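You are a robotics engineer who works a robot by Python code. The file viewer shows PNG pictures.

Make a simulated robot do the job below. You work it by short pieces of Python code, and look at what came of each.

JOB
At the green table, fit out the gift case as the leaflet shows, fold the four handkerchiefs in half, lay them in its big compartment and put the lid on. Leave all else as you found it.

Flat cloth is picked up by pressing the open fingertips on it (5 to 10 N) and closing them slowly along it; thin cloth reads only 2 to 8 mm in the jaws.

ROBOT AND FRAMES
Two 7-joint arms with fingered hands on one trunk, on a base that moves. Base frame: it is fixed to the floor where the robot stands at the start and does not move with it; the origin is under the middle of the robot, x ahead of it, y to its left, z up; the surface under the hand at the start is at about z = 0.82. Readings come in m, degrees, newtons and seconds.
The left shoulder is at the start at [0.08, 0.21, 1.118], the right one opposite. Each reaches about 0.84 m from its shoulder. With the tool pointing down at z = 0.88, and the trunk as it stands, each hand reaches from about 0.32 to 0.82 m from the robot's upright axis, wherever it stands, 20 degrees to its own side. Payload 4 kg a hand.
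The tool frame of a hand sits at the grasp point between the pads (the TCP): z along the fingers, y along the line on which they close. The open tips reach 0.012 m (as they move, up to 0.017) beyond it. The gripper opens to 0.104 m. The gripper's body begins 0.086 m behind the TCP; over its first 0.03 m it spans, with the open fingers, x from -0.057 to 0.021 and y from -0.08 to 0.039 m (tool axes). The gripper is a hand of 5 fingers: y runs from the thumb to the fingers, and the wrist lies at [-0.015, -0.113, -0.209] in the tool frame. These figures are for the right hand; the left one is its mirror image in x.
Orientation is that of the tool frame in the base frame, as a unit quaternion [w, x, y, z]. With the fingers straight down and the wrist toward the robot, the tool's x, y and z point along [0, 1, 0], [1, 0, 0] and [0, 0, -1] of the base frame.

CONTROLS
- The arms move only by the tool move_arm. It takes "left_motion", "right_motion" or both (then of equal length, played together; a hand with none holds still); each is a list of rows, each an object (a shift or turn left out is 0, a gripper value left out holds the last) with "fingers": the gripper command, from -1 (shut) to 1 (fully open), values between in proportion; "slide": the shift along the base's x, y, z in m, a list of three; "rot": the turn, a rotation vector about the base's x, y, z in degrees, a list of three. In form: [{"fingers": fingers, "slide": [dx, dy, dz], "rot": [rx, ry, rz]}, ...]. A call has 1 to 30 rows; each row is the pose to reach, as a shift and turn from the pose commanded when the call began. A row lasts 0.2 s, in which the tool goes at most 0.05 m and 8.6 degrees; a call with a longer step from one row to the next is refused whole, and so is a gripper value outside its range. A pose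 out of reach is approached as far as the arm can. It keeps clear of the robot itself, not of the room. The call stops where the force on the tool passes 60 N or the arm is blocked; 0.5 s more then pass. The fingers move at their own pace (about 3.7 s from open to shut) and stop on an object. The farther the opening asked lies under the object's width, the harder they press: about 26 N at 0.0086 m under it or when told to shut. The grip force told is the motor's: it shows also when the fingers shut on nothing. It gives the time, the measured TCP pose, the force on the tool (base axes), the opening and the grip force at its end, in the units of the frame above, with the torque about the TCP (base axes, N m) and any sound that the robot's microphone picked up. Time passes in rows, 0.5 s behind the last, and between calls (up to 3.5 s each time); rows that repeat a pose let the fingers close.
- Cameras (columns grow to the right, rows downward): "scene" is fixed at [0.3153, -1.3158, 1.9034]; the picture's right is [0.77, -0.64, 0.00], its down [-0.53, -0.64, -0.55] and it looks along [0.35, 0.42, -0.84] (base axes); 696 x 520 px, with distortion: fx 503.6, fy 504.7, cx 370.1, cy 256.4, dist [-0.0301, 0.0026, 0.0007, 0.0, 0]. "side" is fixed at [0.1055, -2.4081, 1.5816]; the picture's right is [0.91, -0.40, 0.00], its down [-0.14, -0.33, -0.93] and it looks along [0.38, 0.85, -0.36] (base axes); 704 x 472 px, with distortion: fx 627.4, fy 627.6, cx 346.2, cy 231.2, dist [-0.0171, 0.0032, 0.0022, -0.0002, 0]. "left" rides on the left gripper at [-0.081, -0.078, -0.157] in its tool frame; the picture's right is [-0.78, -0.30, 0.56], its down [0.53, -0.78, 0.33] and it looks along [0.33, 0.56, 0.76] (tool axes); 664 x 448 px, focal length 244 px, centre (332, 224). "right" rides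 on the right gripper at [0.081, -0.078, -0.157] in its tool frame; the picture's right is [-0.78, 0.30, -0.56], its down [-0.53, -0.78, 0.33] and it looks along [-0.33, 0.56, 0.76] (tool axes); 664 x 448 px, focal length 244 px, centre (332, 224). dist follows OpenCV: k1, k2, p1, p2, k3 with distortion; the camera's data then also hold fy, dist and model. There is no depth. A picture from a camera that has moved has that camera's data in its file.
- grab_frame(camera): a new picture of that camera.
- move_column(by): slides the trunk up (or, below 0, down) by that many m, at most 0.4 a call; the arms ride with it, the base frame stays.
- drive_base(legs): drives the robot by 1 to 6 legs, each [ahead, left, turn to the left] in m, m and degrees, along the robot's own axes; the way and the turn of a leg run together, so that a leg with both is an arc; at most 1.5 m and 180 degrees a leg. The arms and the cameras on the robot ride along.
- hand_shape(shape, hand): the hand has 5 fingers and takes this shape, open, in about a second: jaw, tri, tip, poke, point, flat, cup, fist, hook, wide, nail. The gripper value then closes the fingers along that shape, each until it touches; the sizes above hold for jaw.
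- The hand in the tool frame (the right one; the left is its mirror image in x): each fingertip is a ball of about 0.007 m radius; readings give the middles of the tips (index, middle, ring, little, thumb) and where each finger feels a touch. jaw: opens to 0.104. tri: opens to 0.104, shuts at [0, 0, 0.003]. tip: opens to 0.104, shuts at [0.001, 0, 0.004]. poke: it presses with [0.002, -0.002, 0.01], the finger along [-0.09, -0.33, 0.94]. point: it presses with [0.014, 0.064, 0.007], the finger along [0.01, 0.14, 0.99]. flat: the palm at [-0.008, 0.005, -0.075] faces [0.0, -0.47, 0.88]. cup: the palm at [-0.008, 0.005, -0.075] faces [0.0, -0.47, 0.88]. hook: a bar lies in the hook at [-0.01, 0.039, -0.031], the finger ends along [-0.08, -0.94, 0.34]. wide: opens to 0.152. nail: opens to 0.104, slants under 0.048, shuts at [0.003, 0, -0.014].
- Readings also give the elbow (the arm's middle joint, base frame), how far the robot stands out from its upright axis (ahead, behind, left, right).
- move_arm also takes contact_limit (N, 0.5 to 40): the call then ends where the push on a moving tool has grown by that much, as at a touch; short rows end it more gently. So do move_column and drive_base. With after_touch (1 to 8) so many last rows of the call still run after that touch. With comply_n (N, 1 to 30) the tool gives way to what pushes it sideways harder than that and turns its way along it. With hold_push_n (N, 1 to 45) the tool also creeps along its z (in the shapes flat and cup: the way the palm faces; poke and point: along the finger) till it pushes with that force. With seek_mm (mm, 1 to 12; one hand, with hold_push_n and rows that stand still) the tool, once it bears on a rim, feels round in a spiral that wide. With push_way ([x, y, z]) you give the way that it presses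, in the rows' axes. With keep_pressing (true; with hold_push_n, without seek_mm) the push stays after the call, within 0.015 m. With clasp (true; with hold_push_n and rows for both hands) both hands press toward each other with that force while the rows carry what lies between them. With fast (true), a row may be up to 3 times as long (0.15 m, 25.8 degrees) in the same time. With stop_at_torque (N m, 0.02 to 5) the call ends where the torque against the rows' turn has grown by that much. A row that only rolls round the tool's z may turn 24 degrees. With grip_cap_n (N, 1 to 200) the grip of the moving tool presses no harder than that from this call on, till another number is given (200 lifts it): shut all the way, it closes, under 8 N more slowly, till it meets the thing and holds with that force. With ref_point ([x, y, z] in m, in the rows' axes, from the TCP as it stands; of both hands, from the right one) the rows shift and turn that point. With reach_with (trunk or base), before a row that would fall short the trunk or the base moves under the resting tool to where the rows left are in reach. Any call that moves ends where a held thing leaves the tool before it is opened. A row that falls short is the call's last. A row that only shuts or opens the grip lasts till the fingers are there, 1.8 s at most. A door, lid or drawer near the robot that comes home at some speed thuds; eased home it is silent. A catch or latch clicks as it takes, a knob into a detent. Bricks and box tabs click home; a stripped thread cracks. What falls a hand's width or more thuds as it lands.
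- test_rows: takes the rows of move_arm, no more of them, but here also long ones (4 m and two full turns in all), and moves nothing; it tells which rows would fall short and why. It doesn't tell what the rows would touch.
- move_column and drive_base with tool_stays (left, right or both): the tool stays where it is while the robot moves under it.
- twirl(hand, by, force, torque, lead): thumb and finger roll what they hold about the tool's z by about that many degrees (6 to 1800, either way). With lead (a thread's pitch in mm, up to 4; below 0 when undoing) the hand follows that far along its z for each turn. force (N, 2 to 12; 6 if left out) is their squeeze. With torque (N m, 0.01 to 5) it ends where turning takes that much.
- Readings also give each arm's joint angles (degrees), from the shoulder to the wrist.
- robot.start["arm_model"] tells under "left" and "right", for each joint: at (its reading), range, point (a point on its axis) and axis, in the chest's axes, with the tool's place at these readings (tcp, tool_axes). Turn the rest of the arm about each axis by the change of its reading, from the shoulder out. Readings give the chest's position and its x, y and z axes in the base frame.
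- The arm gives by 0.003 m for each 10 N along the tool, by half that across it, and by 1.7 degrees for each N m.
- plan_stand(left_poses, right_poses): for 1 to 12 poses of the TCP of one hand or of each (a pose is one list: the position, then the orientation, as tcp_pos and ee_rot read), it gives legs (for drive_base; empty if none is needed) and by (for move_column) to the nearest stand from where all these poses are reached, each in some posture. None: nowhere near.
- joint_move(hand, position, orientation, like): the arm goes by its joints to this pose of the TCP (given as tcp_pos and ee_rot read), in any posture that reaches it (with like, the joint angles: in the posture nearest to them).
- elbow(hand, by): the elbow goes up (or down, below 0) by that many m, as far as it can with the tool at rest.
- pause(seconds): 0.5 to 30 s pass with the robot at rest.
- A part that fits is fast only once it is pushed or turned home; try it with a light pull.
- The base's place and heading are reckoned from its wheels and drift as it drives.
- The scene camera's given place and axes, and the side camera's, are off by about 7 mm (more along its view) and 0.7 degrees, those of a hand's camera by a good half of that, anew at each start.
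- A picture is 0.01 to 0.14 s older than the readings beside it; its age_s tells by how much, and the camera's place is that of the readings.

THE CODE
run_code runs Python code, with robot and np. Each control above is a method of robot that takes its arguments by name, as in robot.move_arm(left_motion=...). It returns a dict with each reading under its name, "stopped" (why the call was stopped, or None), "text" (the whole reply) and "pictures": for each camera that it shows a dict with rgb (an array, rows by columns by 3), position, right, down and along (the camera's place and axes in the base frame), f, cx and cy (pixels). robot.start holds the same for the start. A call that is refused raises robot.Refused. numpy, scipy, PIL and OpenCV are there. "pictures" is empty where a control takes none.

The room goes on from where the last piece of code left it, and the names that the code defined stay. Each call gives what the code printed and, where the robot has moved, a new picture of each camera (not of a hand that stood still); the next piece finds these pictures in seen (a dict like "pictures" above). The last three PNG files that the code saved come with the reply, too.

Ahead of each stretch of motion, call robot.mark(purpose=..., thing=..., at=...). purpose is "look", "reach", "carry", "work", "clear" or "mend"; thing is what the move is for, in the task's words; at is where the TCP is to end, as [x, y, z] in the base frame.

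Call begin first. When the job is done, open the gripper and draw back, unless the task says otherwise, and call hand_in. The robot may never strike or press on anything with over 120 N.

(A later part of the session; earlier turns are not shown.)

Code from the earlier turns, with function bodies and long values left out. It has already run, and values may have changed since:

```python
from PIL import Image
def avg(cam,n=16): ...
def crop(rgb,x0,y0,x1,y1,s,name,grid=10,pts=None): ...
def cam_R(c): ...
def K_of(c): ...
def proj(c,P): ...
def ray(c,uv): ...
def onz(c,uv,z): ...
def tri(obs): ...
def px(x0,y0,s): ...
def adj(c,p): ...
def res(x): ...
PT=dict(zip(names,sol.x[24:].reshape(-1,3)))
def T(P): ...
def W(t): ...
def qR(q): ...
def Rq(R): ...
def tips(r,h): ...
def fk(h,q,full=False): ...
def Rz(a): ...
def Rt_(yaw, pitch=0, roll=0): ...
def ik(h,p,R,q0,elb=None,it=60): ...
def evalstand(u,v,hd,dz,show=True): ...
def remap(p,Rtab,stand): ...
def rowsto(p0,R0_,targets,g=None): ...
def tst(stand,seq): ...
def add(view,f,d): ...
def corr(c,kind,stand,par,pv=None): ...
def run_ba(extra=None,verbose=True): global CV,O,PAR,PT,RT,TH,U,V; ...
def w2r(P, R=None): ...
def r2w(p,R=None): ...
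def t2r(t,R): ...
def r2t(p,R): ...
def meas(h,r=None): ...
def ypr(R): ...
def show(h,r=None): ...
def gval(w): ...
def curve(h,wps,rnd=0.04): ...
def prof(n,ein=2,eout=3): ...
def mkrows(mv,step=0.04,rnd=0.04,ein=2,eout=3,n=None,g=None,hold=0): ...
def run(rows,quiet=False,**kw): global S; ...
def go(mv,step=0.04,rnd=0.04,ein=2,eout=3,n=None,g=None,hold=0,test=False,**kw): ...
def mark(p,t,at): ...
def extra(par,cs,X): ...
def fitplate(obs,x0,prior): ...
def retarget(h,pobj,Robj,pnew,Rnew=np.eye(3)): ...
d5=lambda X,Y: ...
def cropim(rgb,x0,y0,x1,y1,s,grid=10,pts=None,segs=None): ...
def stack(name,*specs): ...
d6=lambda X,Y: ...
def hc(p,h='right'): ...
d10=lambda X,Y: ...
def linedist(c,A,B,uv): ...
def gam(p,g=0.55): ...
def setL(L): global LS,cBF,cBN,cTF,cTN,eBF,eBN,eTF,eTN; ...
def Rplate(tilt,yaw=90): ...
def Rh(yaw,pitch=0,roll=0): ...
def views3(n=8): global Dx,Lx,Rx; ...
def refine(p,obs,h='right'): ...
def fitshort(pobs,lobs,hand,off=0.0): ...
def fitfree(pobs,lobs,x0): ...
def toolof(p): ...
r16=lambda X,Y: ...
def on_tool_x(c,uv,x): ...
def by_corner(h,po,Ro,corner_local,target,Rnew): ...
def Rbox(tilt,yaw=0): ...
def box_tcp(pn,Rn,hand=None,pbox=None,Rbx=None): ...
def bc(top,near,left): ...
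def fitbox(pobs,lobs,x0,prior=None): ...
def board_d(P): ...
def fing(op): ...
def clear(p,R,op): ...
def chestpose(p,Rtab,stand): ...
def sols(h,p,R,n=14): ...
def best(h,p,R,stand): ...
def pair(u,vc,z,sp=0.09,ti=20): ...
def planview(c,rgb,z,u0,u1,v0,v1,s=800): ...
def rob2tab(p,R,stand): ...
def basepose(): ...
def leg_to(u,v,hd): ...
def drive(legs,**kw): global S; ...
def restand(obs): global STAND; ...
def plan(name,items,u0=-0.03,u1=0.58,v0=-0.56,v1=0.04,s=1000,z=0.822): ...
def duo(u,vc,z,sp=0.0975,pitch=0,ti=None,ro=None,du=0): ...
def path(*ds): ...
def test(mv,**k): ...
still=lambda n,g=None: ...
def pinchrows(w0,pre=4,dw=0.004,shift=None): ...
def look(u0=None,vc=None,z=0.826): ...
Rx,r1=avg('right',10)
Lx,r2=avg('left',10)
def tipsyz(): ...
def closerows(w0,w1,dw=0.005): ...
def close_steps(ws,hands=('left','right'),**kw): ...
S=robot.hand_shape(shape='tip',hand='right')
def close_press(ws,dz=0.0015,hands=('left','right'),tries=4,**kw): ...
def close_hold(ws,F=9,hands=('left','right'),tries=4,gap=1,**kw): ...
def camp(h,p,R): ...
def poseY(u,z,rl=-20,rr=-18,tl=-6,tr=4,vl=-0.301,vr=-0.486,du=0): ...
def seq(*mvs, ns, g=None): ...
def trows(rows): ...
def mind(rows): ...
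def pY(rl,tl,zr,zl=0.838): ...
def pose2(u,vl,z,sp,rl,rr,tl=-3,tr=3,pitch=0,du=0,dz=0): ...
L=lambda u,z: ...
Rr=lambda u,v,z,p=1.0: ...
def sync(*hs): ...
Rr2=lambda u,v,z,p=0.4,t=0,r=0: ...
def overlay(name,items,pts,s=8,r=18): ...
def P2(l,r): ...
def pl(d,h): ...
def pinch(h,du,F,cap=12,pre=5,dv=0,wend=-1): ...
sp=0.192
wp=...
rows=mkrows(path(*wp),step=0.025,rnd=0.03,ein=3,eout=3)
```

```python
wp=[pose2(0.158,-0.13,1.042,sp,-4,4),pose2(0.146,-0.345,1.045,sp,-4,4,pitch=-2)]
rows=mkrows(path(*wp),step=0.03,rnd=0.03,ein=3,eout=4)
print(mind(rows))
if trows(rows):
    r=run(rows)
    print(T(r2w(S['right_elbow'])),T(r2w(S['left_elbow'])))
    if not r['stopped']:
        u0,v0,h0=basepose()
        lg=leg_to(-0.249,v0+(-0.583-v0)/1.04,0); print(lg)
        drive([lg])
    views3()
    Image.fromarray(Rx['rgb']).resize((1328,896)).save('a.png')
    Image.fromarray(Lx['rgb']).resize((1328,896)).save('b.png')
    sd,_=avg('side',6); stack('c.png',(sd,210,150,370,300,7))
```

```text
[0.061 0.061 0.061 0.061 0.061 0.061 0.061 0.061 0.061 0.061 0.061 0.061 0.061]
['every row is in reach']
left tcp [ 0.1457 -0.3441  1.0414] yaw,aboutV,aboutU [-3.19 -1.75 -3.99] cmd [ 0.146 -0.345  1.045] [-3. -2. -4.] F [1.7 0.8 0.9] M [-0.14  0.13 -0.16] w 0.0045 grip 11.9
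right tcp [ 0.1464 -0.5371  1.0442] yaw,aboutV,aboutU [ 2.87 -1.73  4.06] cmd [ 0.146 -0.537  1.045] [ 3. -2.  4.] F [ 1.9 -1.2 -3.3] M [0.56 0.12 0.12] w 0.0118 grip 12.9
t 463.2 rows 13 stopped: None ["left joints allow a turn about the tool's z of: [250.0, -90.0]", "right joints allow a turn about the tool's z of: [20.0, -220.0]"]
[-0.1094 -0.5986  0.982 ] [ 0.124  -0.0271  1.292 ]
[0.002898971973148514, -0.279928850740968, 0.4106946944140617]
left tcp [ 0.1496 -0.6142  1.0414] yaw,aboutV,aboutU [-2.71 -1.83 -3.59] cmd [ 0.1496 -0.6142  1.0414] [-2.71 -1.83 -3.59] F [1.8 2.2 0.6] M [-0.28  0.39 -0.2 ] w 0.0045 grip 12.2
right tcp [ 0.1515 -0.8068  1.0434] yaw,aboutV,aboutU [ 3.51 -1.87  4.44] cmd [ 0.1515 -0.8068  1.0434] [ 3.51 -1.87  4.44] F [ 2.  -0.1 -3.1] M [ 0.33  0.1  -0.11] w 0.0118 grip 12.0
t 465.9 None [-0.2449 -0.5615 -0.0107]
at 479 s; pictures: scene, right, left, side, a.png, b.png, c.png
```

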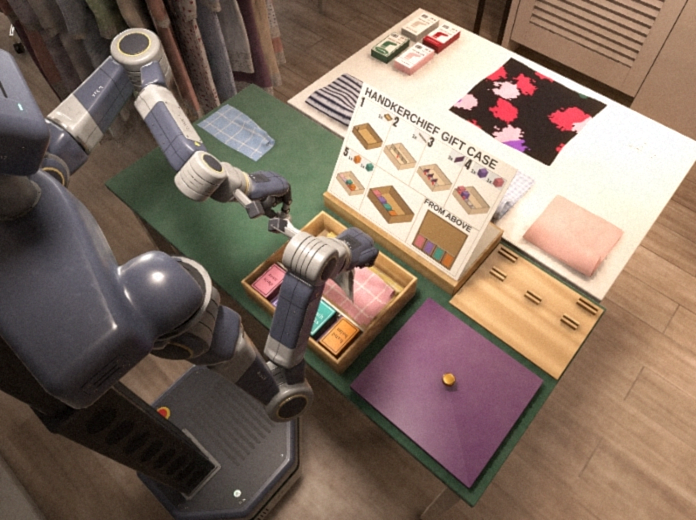

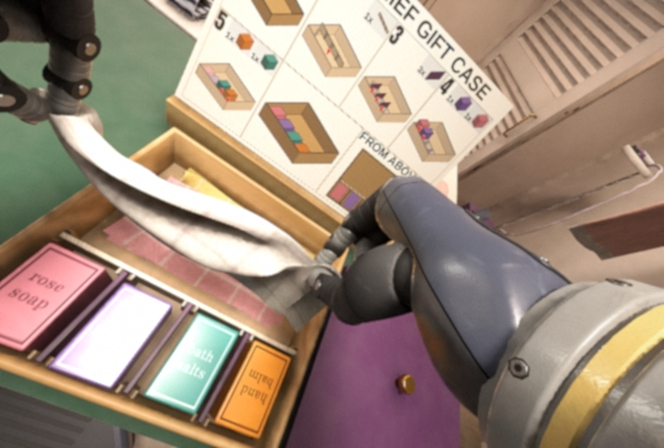

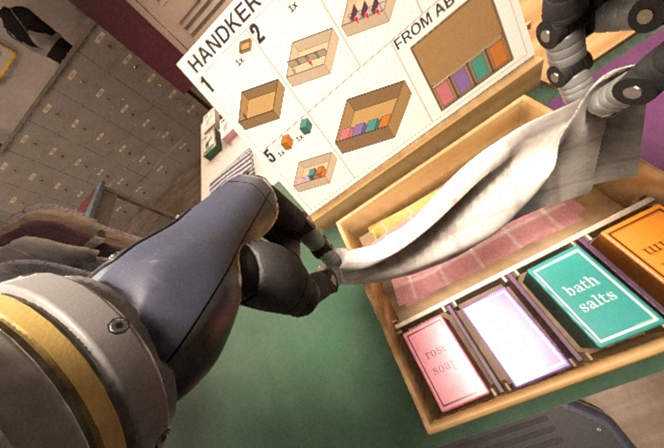

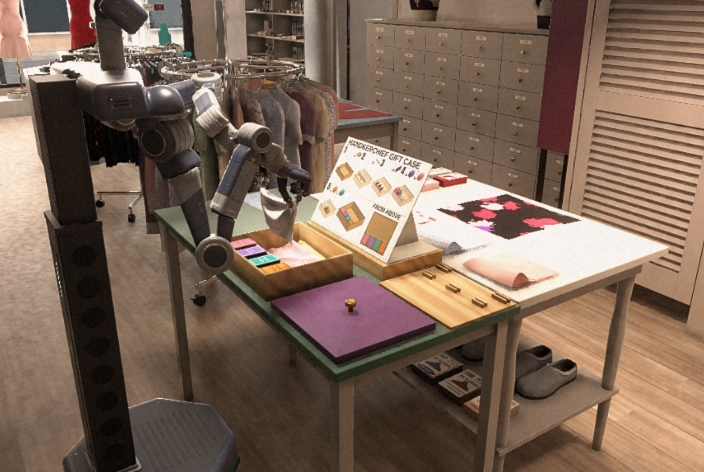

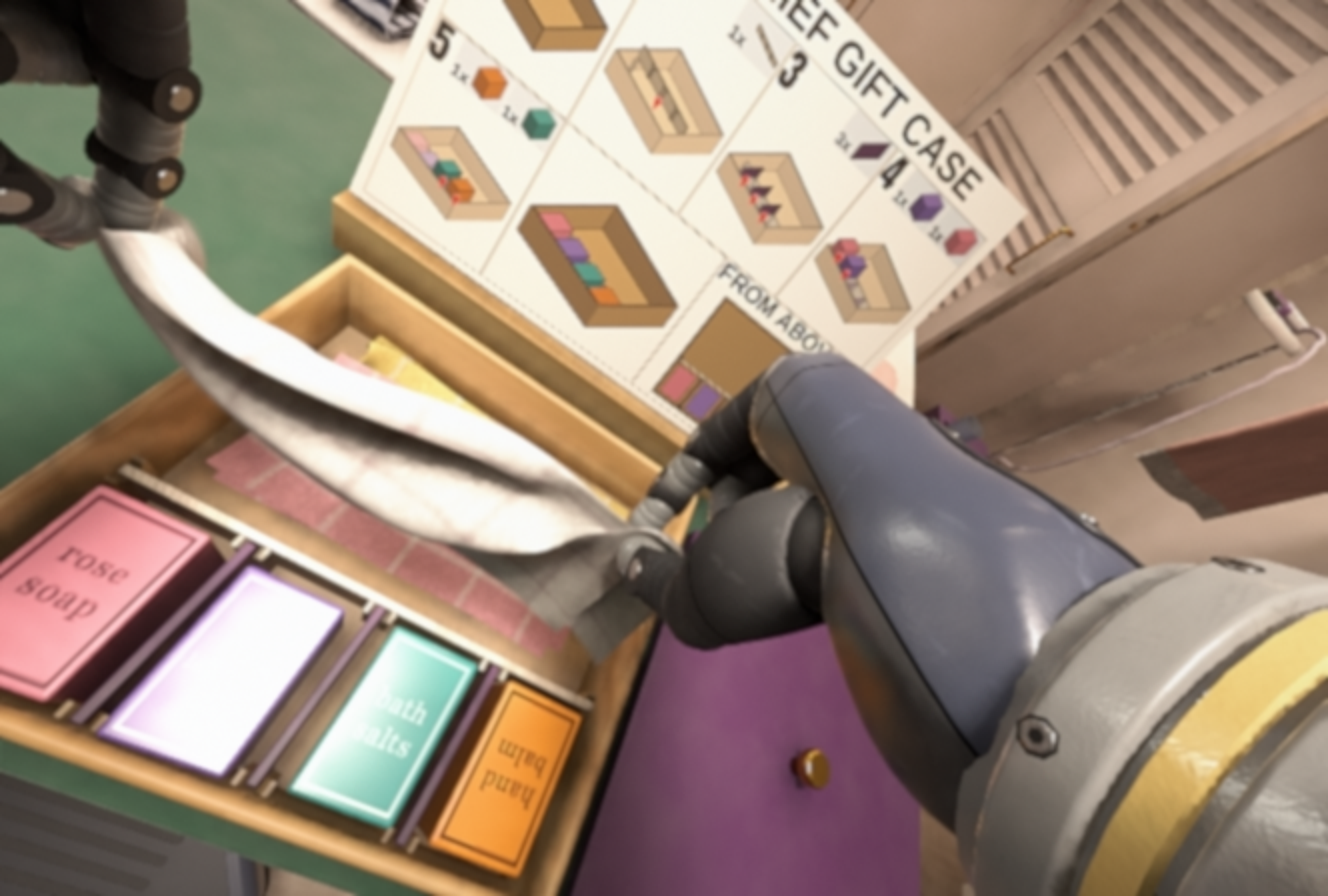

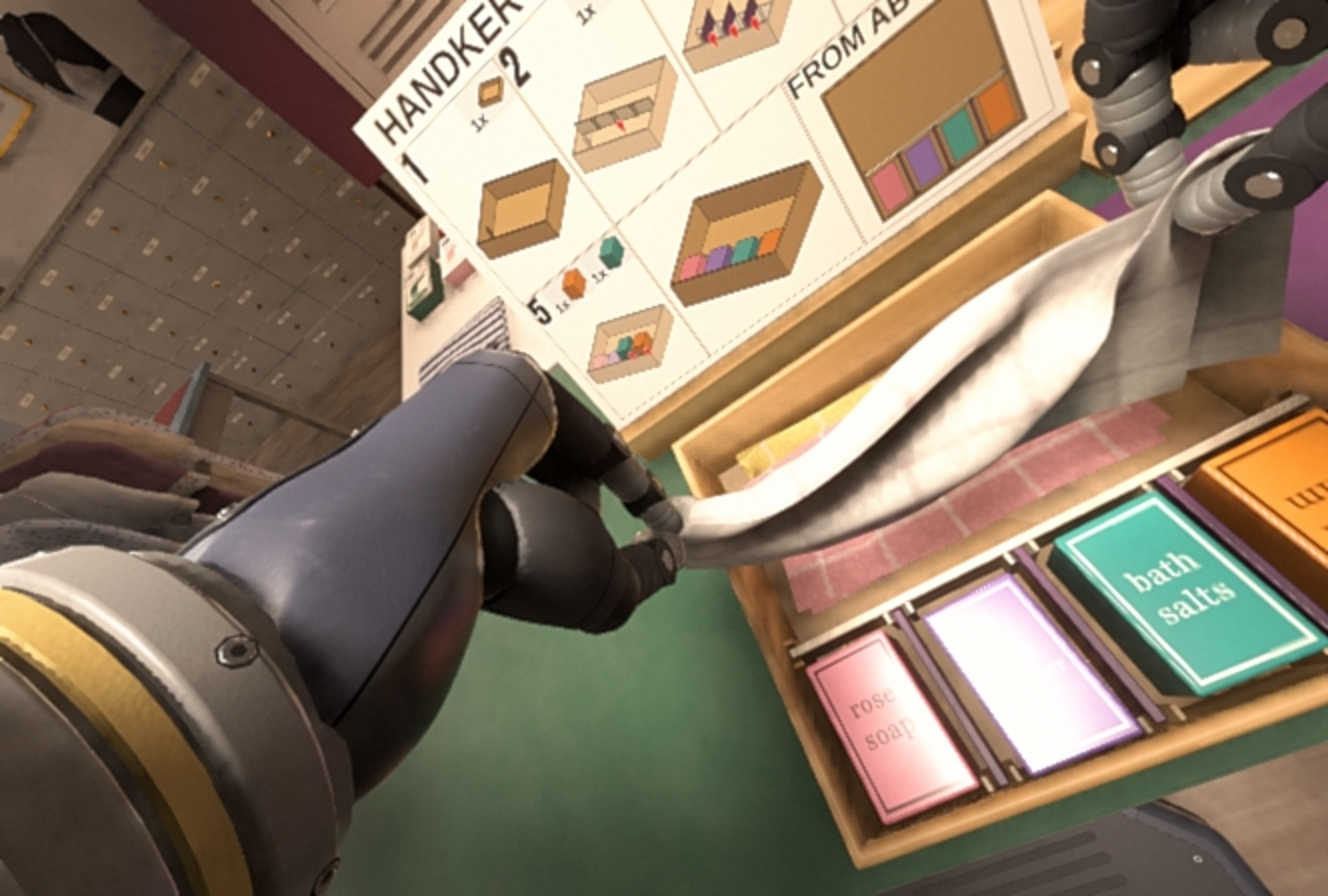

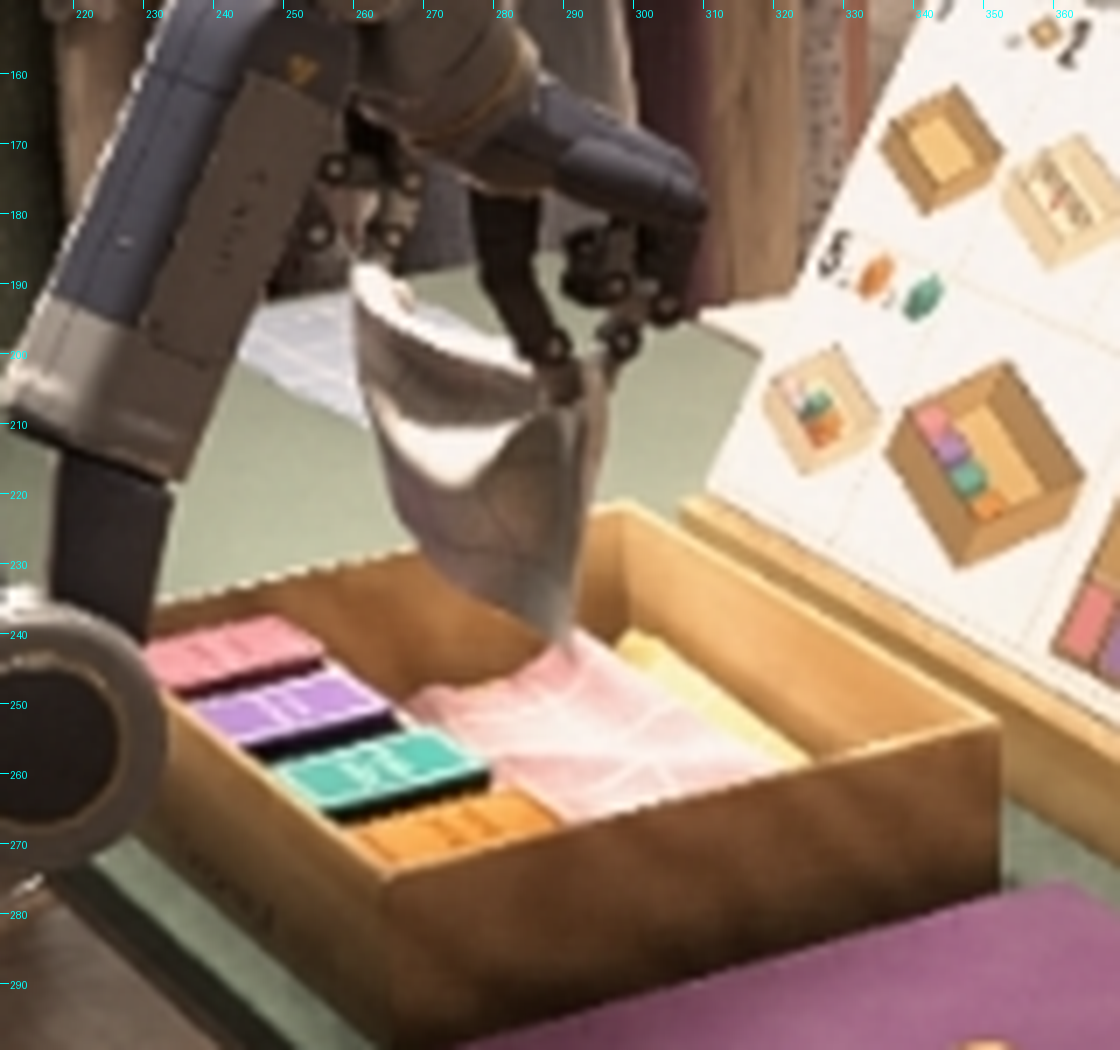

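```python
overlay('a.png',[(Rx,'right'),(Lx,'left')],{k:PT[k] for k in('case_nl','case_fl','case_fr','knob')})
print({k:T(PT[k]).round(4).tolist() for k in PT})
```

```text
{'case_nl': [0.0227, -0.5844, 0.897], 'case_fl': [0.2949, -0.5841, 0.897], 'case_fr': [0.296, -0.8875, 0.8971], 'case_nr': [0.022, -0.8878, 0.897], 'lid_nl': [0.0176, -0.9242, 0.8405], 'lid_fl': [0.3006, -0.9235, 0.8406], 'lid_fr': [0.3002, -1.238, 0.8406], 'lid_nr': [0.0172, -1.2384, 0.8406], 'knob': [0.1594, -1.0804, 0.8644], 'tab_nr': [-0.0005, -1.2643, 0.8199], 'tab_nl': [0.0, 0.0, 0.8199], 'tab_fl': [0.5638, 0.0026, 0.8199], 'w_nl': [0.0177, -0.0087, 0.8217], 'w_fl': [0.2689, -0.0108, 0.8219], 'w_fr': [0.2681, -0.2614, 0.8218], 'w_nr': [0.0162, -0.2589, 0.8218], 'p_nl': [0.0176, -0.272, 0.822], 'p_fl': [0.2688, -0.276, 0.8221], 'p_nr': [0.0163, -0.5233, 0.8217], 'b_nl': [0.2925, -0.0086, 0.8217], 'b_fl': [0.5442, -0.0108, 0.8219], 'b_fr': [0.5402, -0.2606, 0.822], 'b_nr': [0.2908, -0.258, 0.8218], 'y_nl': [0.2921, -0.2729, 0.822], 'v_nl': [0.336, -0.9769, 0.8874], 'v_fl': [0.4134, -0.9771, 0.8874], 'v_fr': [0.412, -1.026, 0.8876], 'v_nr': [0.3352, -1.0256, 0.8876], 'o_nl': [0.3829, -1.0511, 0.8875], 'o_fl': [0.4599, -1.0545, 0.8875], 'o_fr': [0.4581, -1.1042, 0.8875], 'o_nr': [0.3807, -1.1009, 0.8875], 'k_nl': [0.3349, -1.1257, 0.8875], 'k_fl': [0.4129, -1.1246, 0.8875], 'k_fr': [0.4128, -1.1741, 0.8876], 'k_nr': [0.3348, -1.1744, 0.8876], 't_nl': [0.3361, -1.1997, 0.8877], 't_fl': [0.4119, -1.1994, 0.8877], 't_fr': [0.4121, -1.248, 0.8876], 't_nr': [0.3362, -1.248, 0.8874], 'long_r': [0.5341, -1.2566, 0.8694], 'long_l': [0.5337, -0.9684, 0.8688], 's1_l': [0.4696, -0.9694, 0.8682], 's2_r': [0.4683, -1.158, 0.8692], 's3_l': [0.4689, -1.1681, 0.8697], 's3_r': [0.469, -1.2575, 0.8691], 'tray_nl': [0.329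, -0.964, 0.8263], 'tray_nr': [0.3306, -1.2594, 0.8251], 'rib1': [0.1164, -0.5945, 0.8683], 'rib2': [0.1303, -0.5946, 0.8687], 'floor_fl': [0.289, -0.5911, 0.8287], 'y_fl': [0.5433, -0.2745, 0.8218], 'leaf_tl': [0.5094, -0.5357, 1.1363], 'leaf_tr': [0.513, -0.9558, 1.1355], 'leaf_br': [0.3606, -0.9557, 0.8771], 'stand_fr': [0.5633, -0.9598, 0.8682], 'stand_nl': [0.3508, -0.5313, 0.8654], 'p_fr': [0.2671, -0.5257, 0.822], 'y_nr': [0.2899, -0.5233, 0.8218], 'floor_nr': [0.0296, -0.8808, 0.83], 'n1': [0.032, -0.6553, 0.8694], 'n2': [0.0322, -0.6693, 0.8704], 'n3': [0.032, -0.7287, 0.8685], 'n4': [0.0319, -0.743, 0.8677], 'rib3': [0.1167, -0.8786, 0.8666], 'rib4': [0.1305, -0.8789, 0.8671], 'lr2': [0.1182, -0.668, 0.8669], 'lr3': [0.1176, -0.7283, 0.8711], 'lr4': [0.1176, -0.7423, 0.8688], 'floor_nl': [0.0283, -0.5898, 0.827]}
at 479 s; pictures: a.png
```

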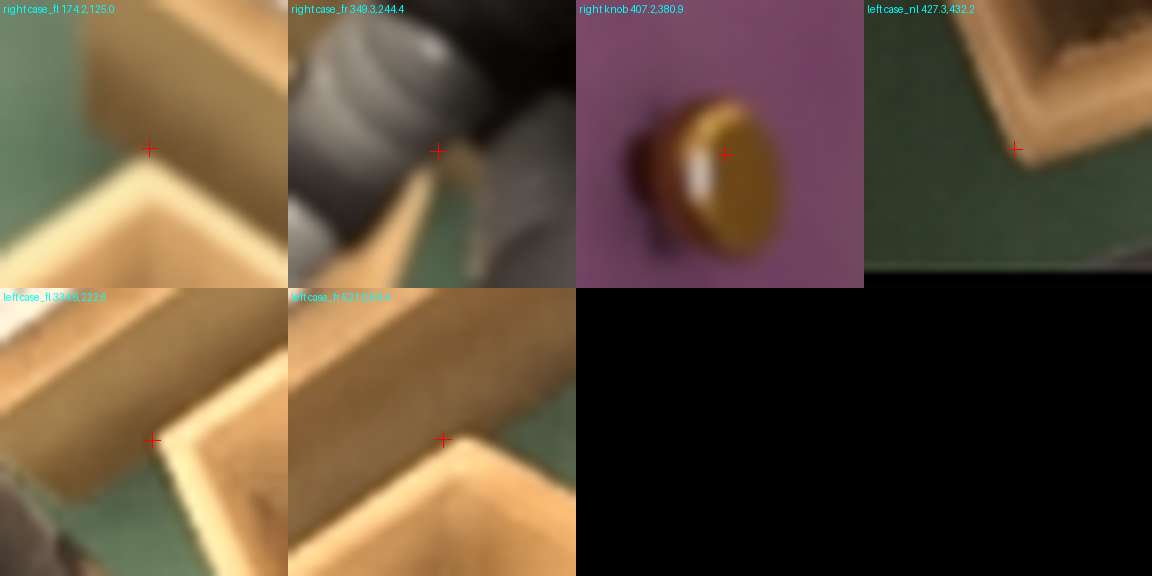

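```python
restand([(Rx,'right','case_fl',(173.8,125.6)),(Lx,'left','case_nl',(428.8,434.8)),(Lx,'left','case_fl',(335.2,222.5)),(Lx,'left','case_fr',(523.3,93.8))])
for h in('left','right'): show(h)
cR,cL=hc(Rx),hc(Lx,'left')
for nm,a,b in [('far layer right corner',(298.5,332),(640,176)),('near layer right corner',(282,316),(592,190))]:
    P,e=tri([(cR,a),(cL,b)]); print(nm,T(P).round(4),e)
```

```text
drift [ 0.0017 -0.    ] 0.11 rms 1.12 0.38 [ 0.2  0.6  0.  -0.4  0.2  0.5 -0.1  0.8]
base [-0.2431 -0.5616  0.0997]
left tcp [ 0.1514 -0.6134  1.0414] yaw,aboutV,aboutU [-2.6  -1.83 -3.59] cmd [ 0.1514 -0.6134  1.0414] [-2.6  -1.83 -3.59] F [1.8 2.2 0.6] M [-0.28  0.39 -0.2 ] w 0.0045 grip 12.2
right tcp [ 0.1537 -0.8061  1.0434] yaw,aboutV,aboutU [ 3.62 -1.87  4.44] cmd [ 0.1537 -0.8061  1.0434] [ 3.62 -1.87  4.44] F [ 2.  -0.1 -3.1] M [ 0.33  0.1  -0.11] w 0.0118 grip 12.0
far layer right corner [ 0.1282 -0.8425  0.9475] [array([-0.4,  0.9]), array([-1.2, -0.8])]
near layer right corner [ 0.1402 -0.8243  0.9292] [array([ 0.1, -0.2]), array([0.2, 0.2])]
at 479 s; pictures: none, as the robot has not moved
```

```python
VL=-0.640; sp=0.193
wp=[pose2(0.156,VL,1.01,sp,-4,4,pitch=-5,du=-0.002),pose2(0.158,VL,0.955,sp,-4,4,pitch=-10,du=-0.003),pose2(0.190,VL,0.917,sp,-4,4,pitch=-15,du=-0.002),pose2(0.226,VL,0.888,sp,-4,4,pitch=-20),pose2(0.237,VL,0.880,sp,-4,4,pitch=-20)]
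rows=mkrows(path(*wp),step=0.02,rnd=0.025,eout=4)
print(mind(rows))
if trows(rows):
    r=run(rows)
    print(T(r2w(S['right_elbow'])),T(r2w(S['left_elbow'])))
    look(0.06,-0.736,0.84)
```

```text
[0.062 0.062 0.063 0.063 0.064 0.065 0.065 0.066 0.066 0.066 0.067 0.067 0.067 0.067]
['every row is in reach']
left tcp [ 0.2368 -0.6391  0.8801] yaw,aboutV,aboutU [ -3.14 -19.94  -4.23] cmd [ 0.237 -0.64   0.88 ] [ -3. -20.  -4.] F [-0.   1.7  0.4] M [-0.3   0.19  0.01] w 0.0043 grip 12.3
right tcp [ 0.237  -0.8318  0.8799] yaw,aboutV,aboutU [  2.88 -19.79   3.81] cmd [ 0.237 -0.833  0.88 ] [  3. -20.   4.] F [ 0.6 -0.3 -1. ] M [ 0.26  0.06 -0.06] w 0.0118 grip 12.5
t 486.7 rows 14 stopped: None ["left joints allow a turn about the tool's z of: [360.0, -110.0]", "right joints allow a turn about the tool's z of: [120.0, -220.0]"]
[-0.1998 -0.7348  0.963 ] [ 0.1276 -0.3569  1.202 ]
at 488 s; pictures: scene, right, left, side, a.png, c.png
```

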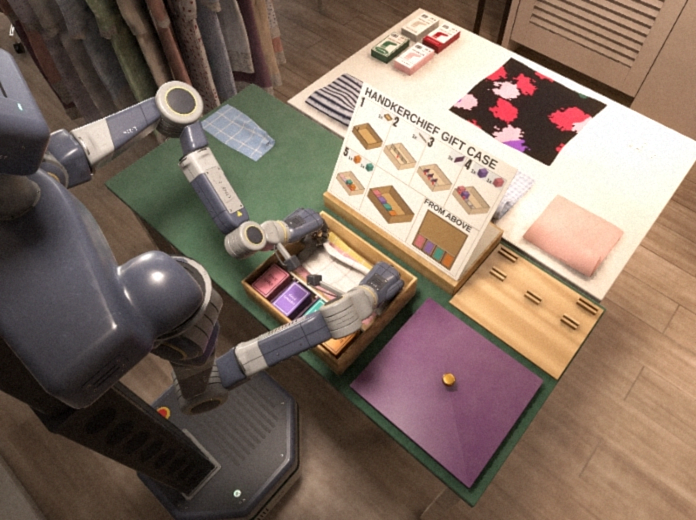

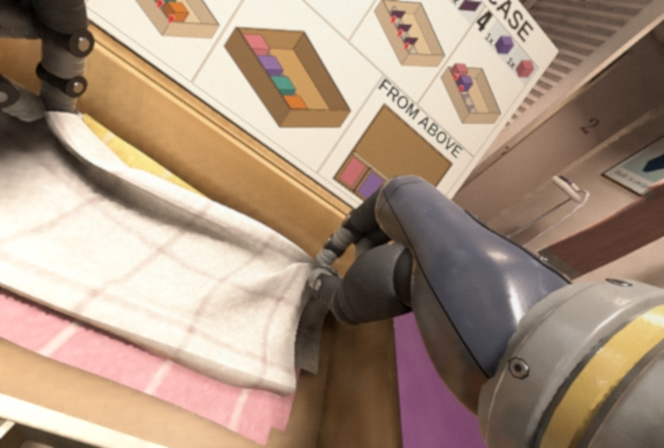

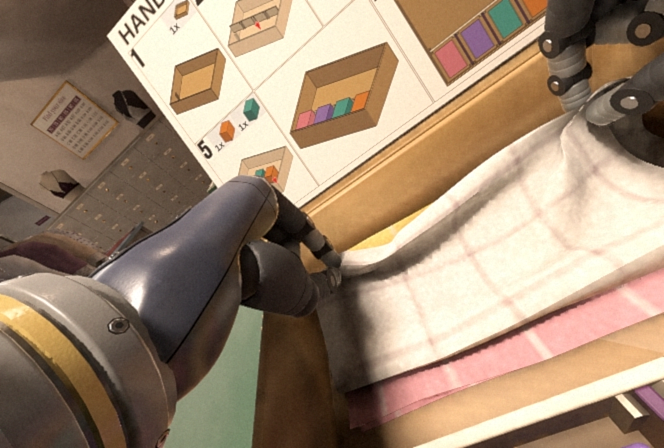

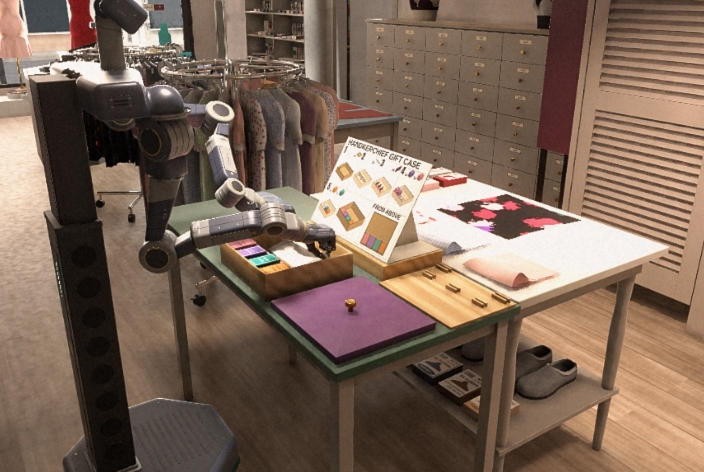

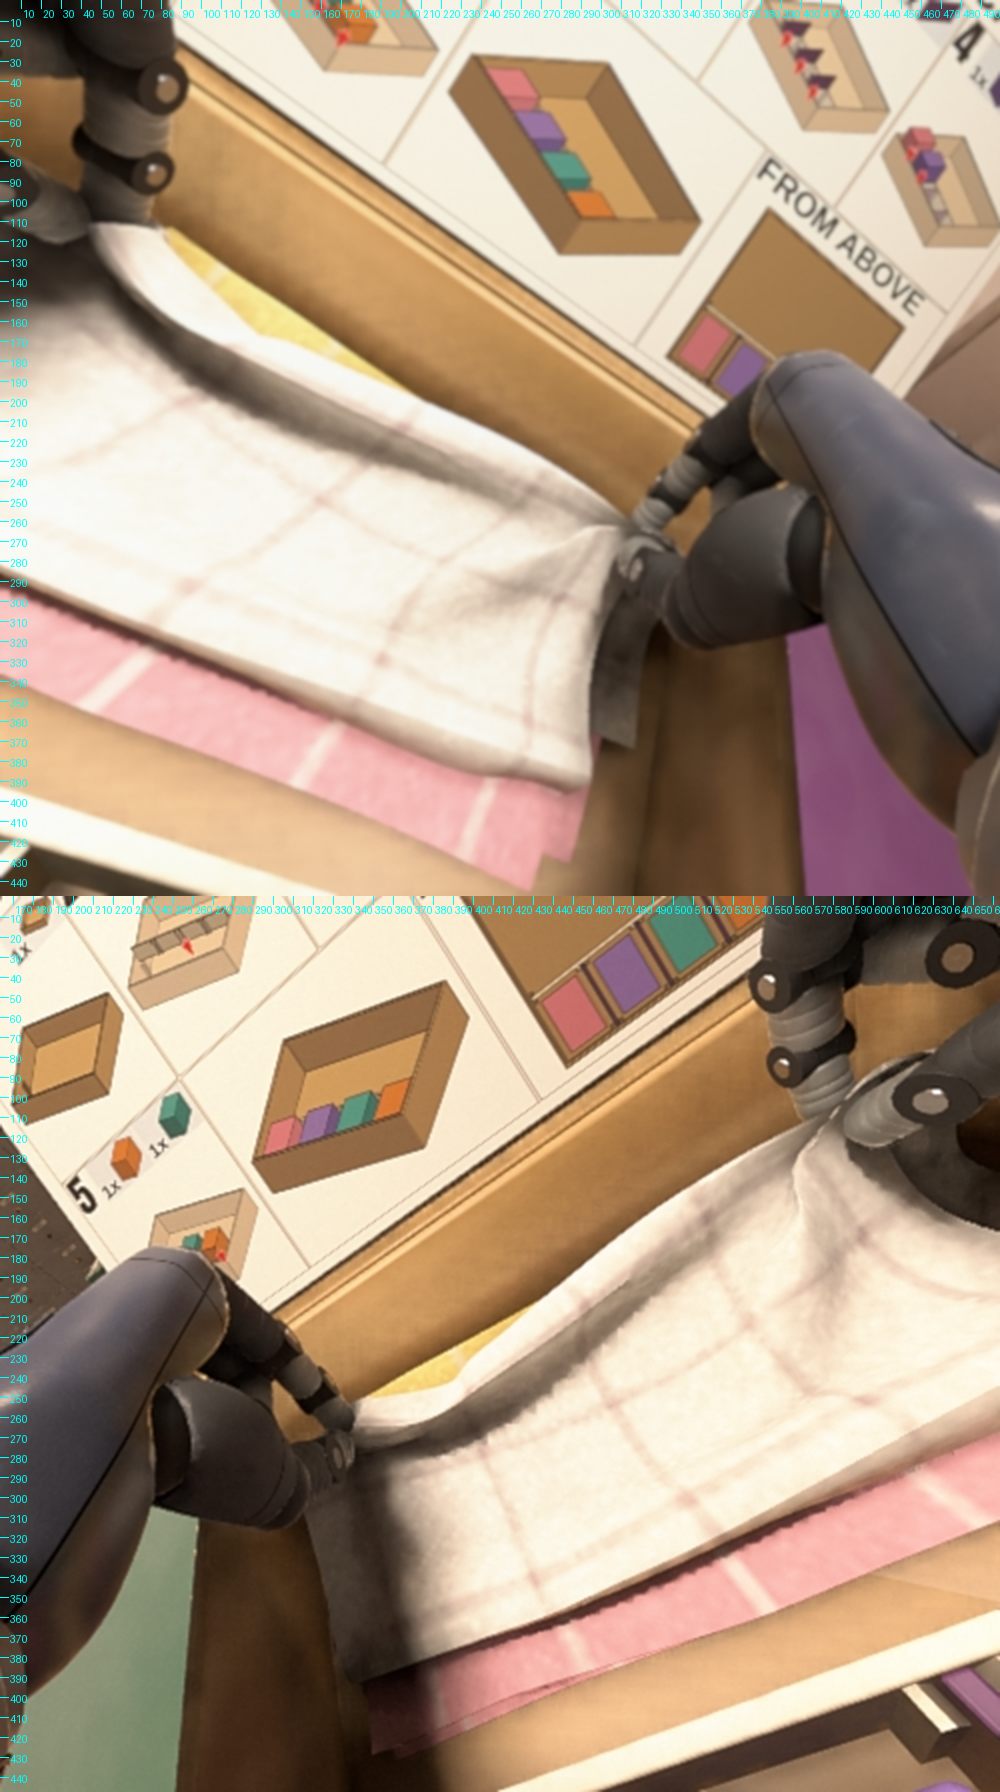

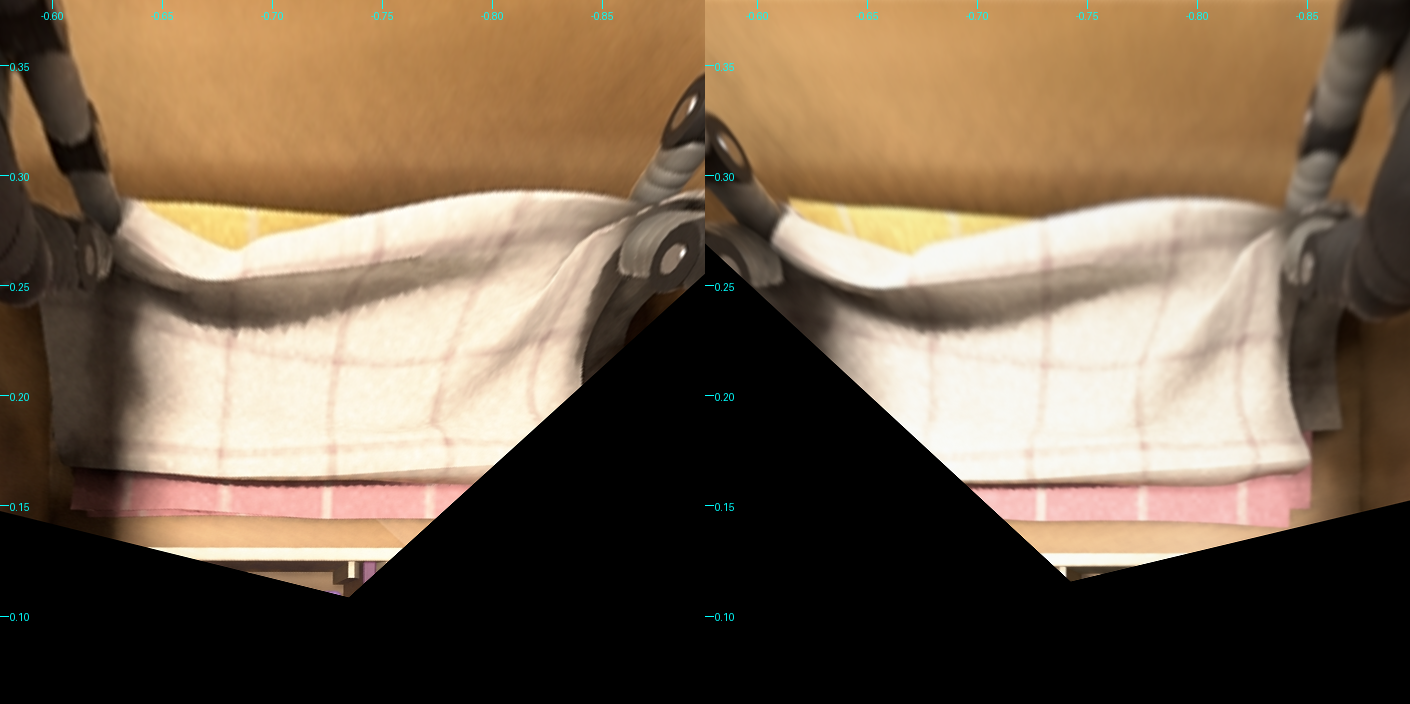

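```python
def enh(pic,g=0.6):
    q=dict(pic); q['rgb']=(255*(pic['rgb']/255.)**g).astype(np.uint8); return q
stack('a.png',(enh(Lx),290,220,480,420,6))
stack('b.png',(Rx,180,230,370,420,6))
stack('c.png',(enh(Rx,0.8),0,60,200,320,5))
cR,cL=hc(Rx),hc(Lx,'left')
for nm,a,b in [('s25 x line3',(100,306),(512,300)),('s25 x line4',(191,330),(598,242))]:
    P,e=tri([(cR,a),(cL,b)]); print(nm,T(P).round(4),e)
```

```text
s25 x line3 [ 0.1724 -0.7295  0.8402] [array([ 3.8, -5.3]), array([4.3, 4.3])]
s25 x line4 [ 0.172  -0.775   0.8585] [array([ 2.4, -4.6]), array([5.2, 3.7])]
at 488 s; pictures: a.png, b.png, c.png
```

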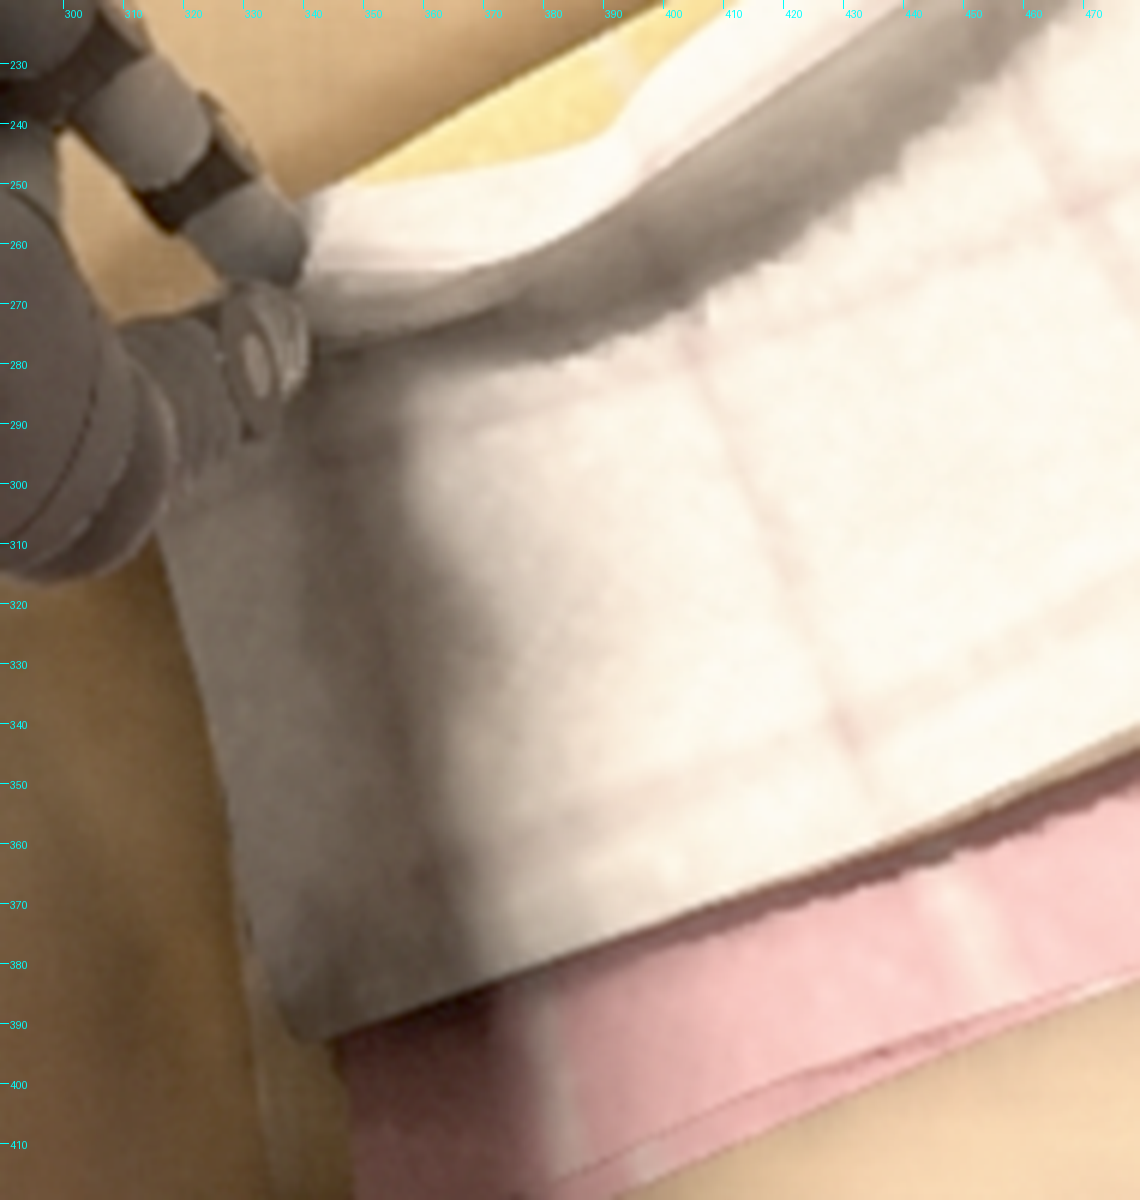

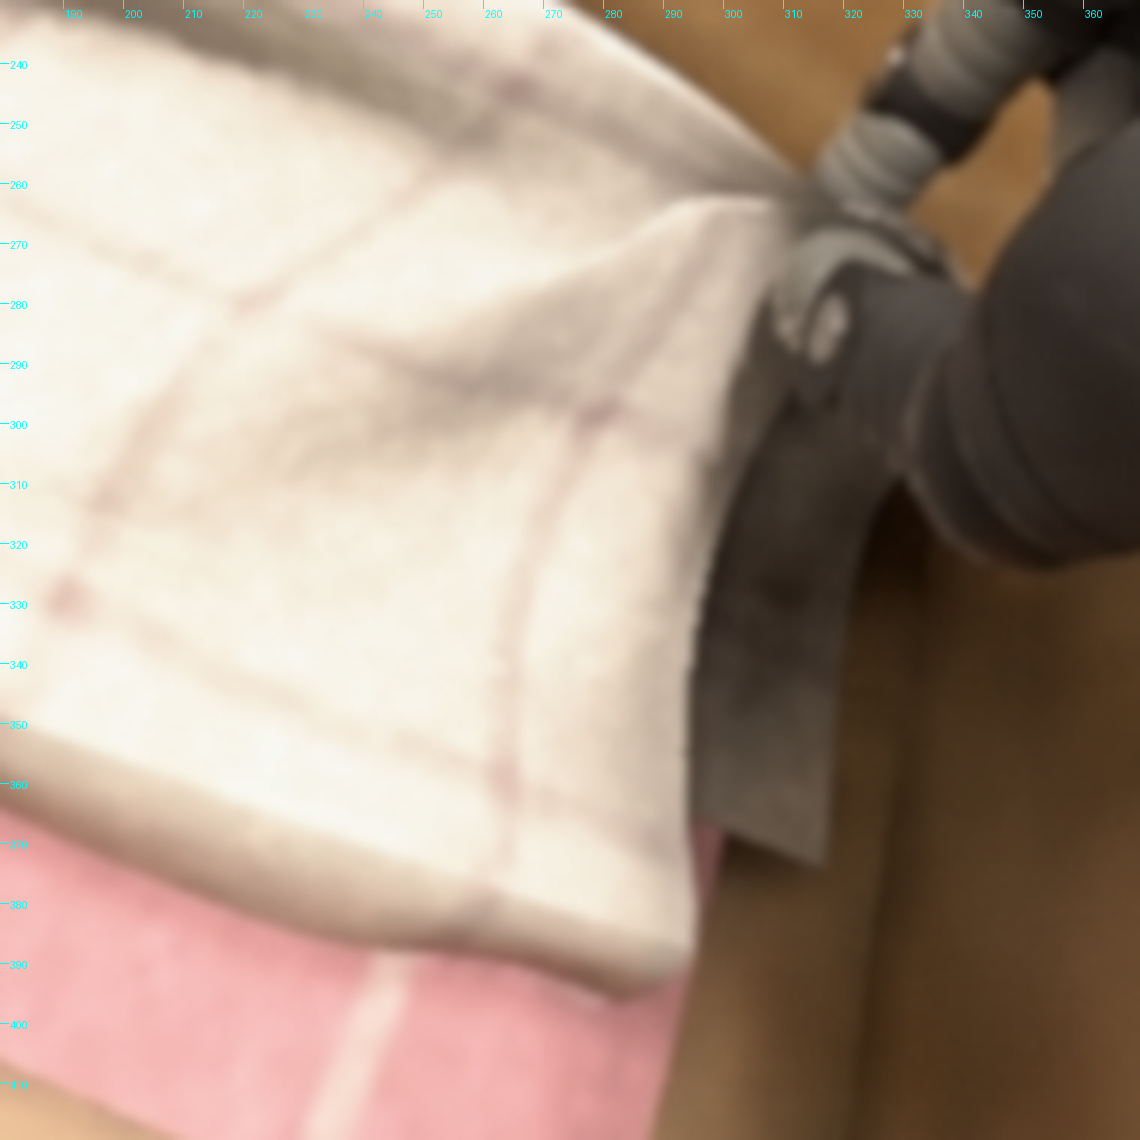

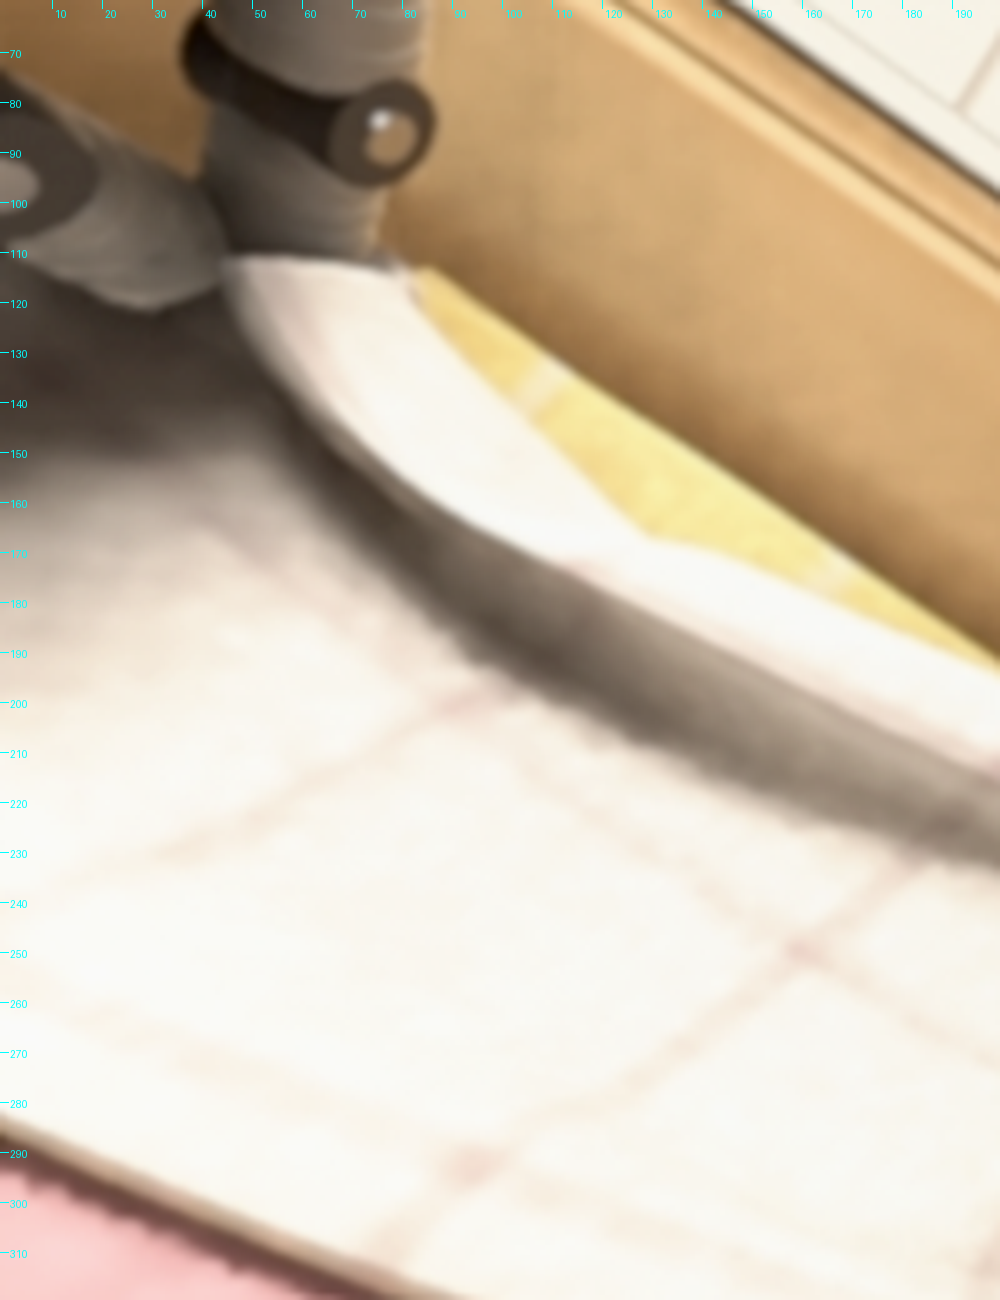

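```python
rows=mkrows(path(pose2(0.259,VL,0.875,sp,-4,4,pitch=-21,du=-0.001)),step=0.008,ein=1,eout=2)
if trows(rows):
    r=run(rows,contact_limit=10)
    look(0.06,-0.736,0.84)
```

```text
['every row is in reach']
left tcp [ 0.2577 -0.6391  0.8747] yaw,aboutV,aboutU [ -3.1  -21.2   -4.06] cmd [ 0.258 -0.64   0.875] [ -3. -21.  -4.] F [ 0.  -1.1  0.8] M [0.13 0.16 0.12] w 0.004 grip 12.5
right tcp [ 0.2597 -0.8312  0.875 ] yaw,aboutV,aboutU [  2.76 -20.89   3.97] cmd [ 0.26  -0.833  0.875] [  3. -21.   4.] F [-2.3 -0.1 -0.4] M [-0.02 -0.12 -0.19] w 0.0118 grip 11.4
t 489.4 rows 5 stopped: None ["left joints allow a turn about the tool's z of: [360.0, -110.0]", "right joints allow a turn about the tool's z of: [130.0, -210.0]"]
at 490 s; pictures: scene, right, left, side, a.png, c.png
```

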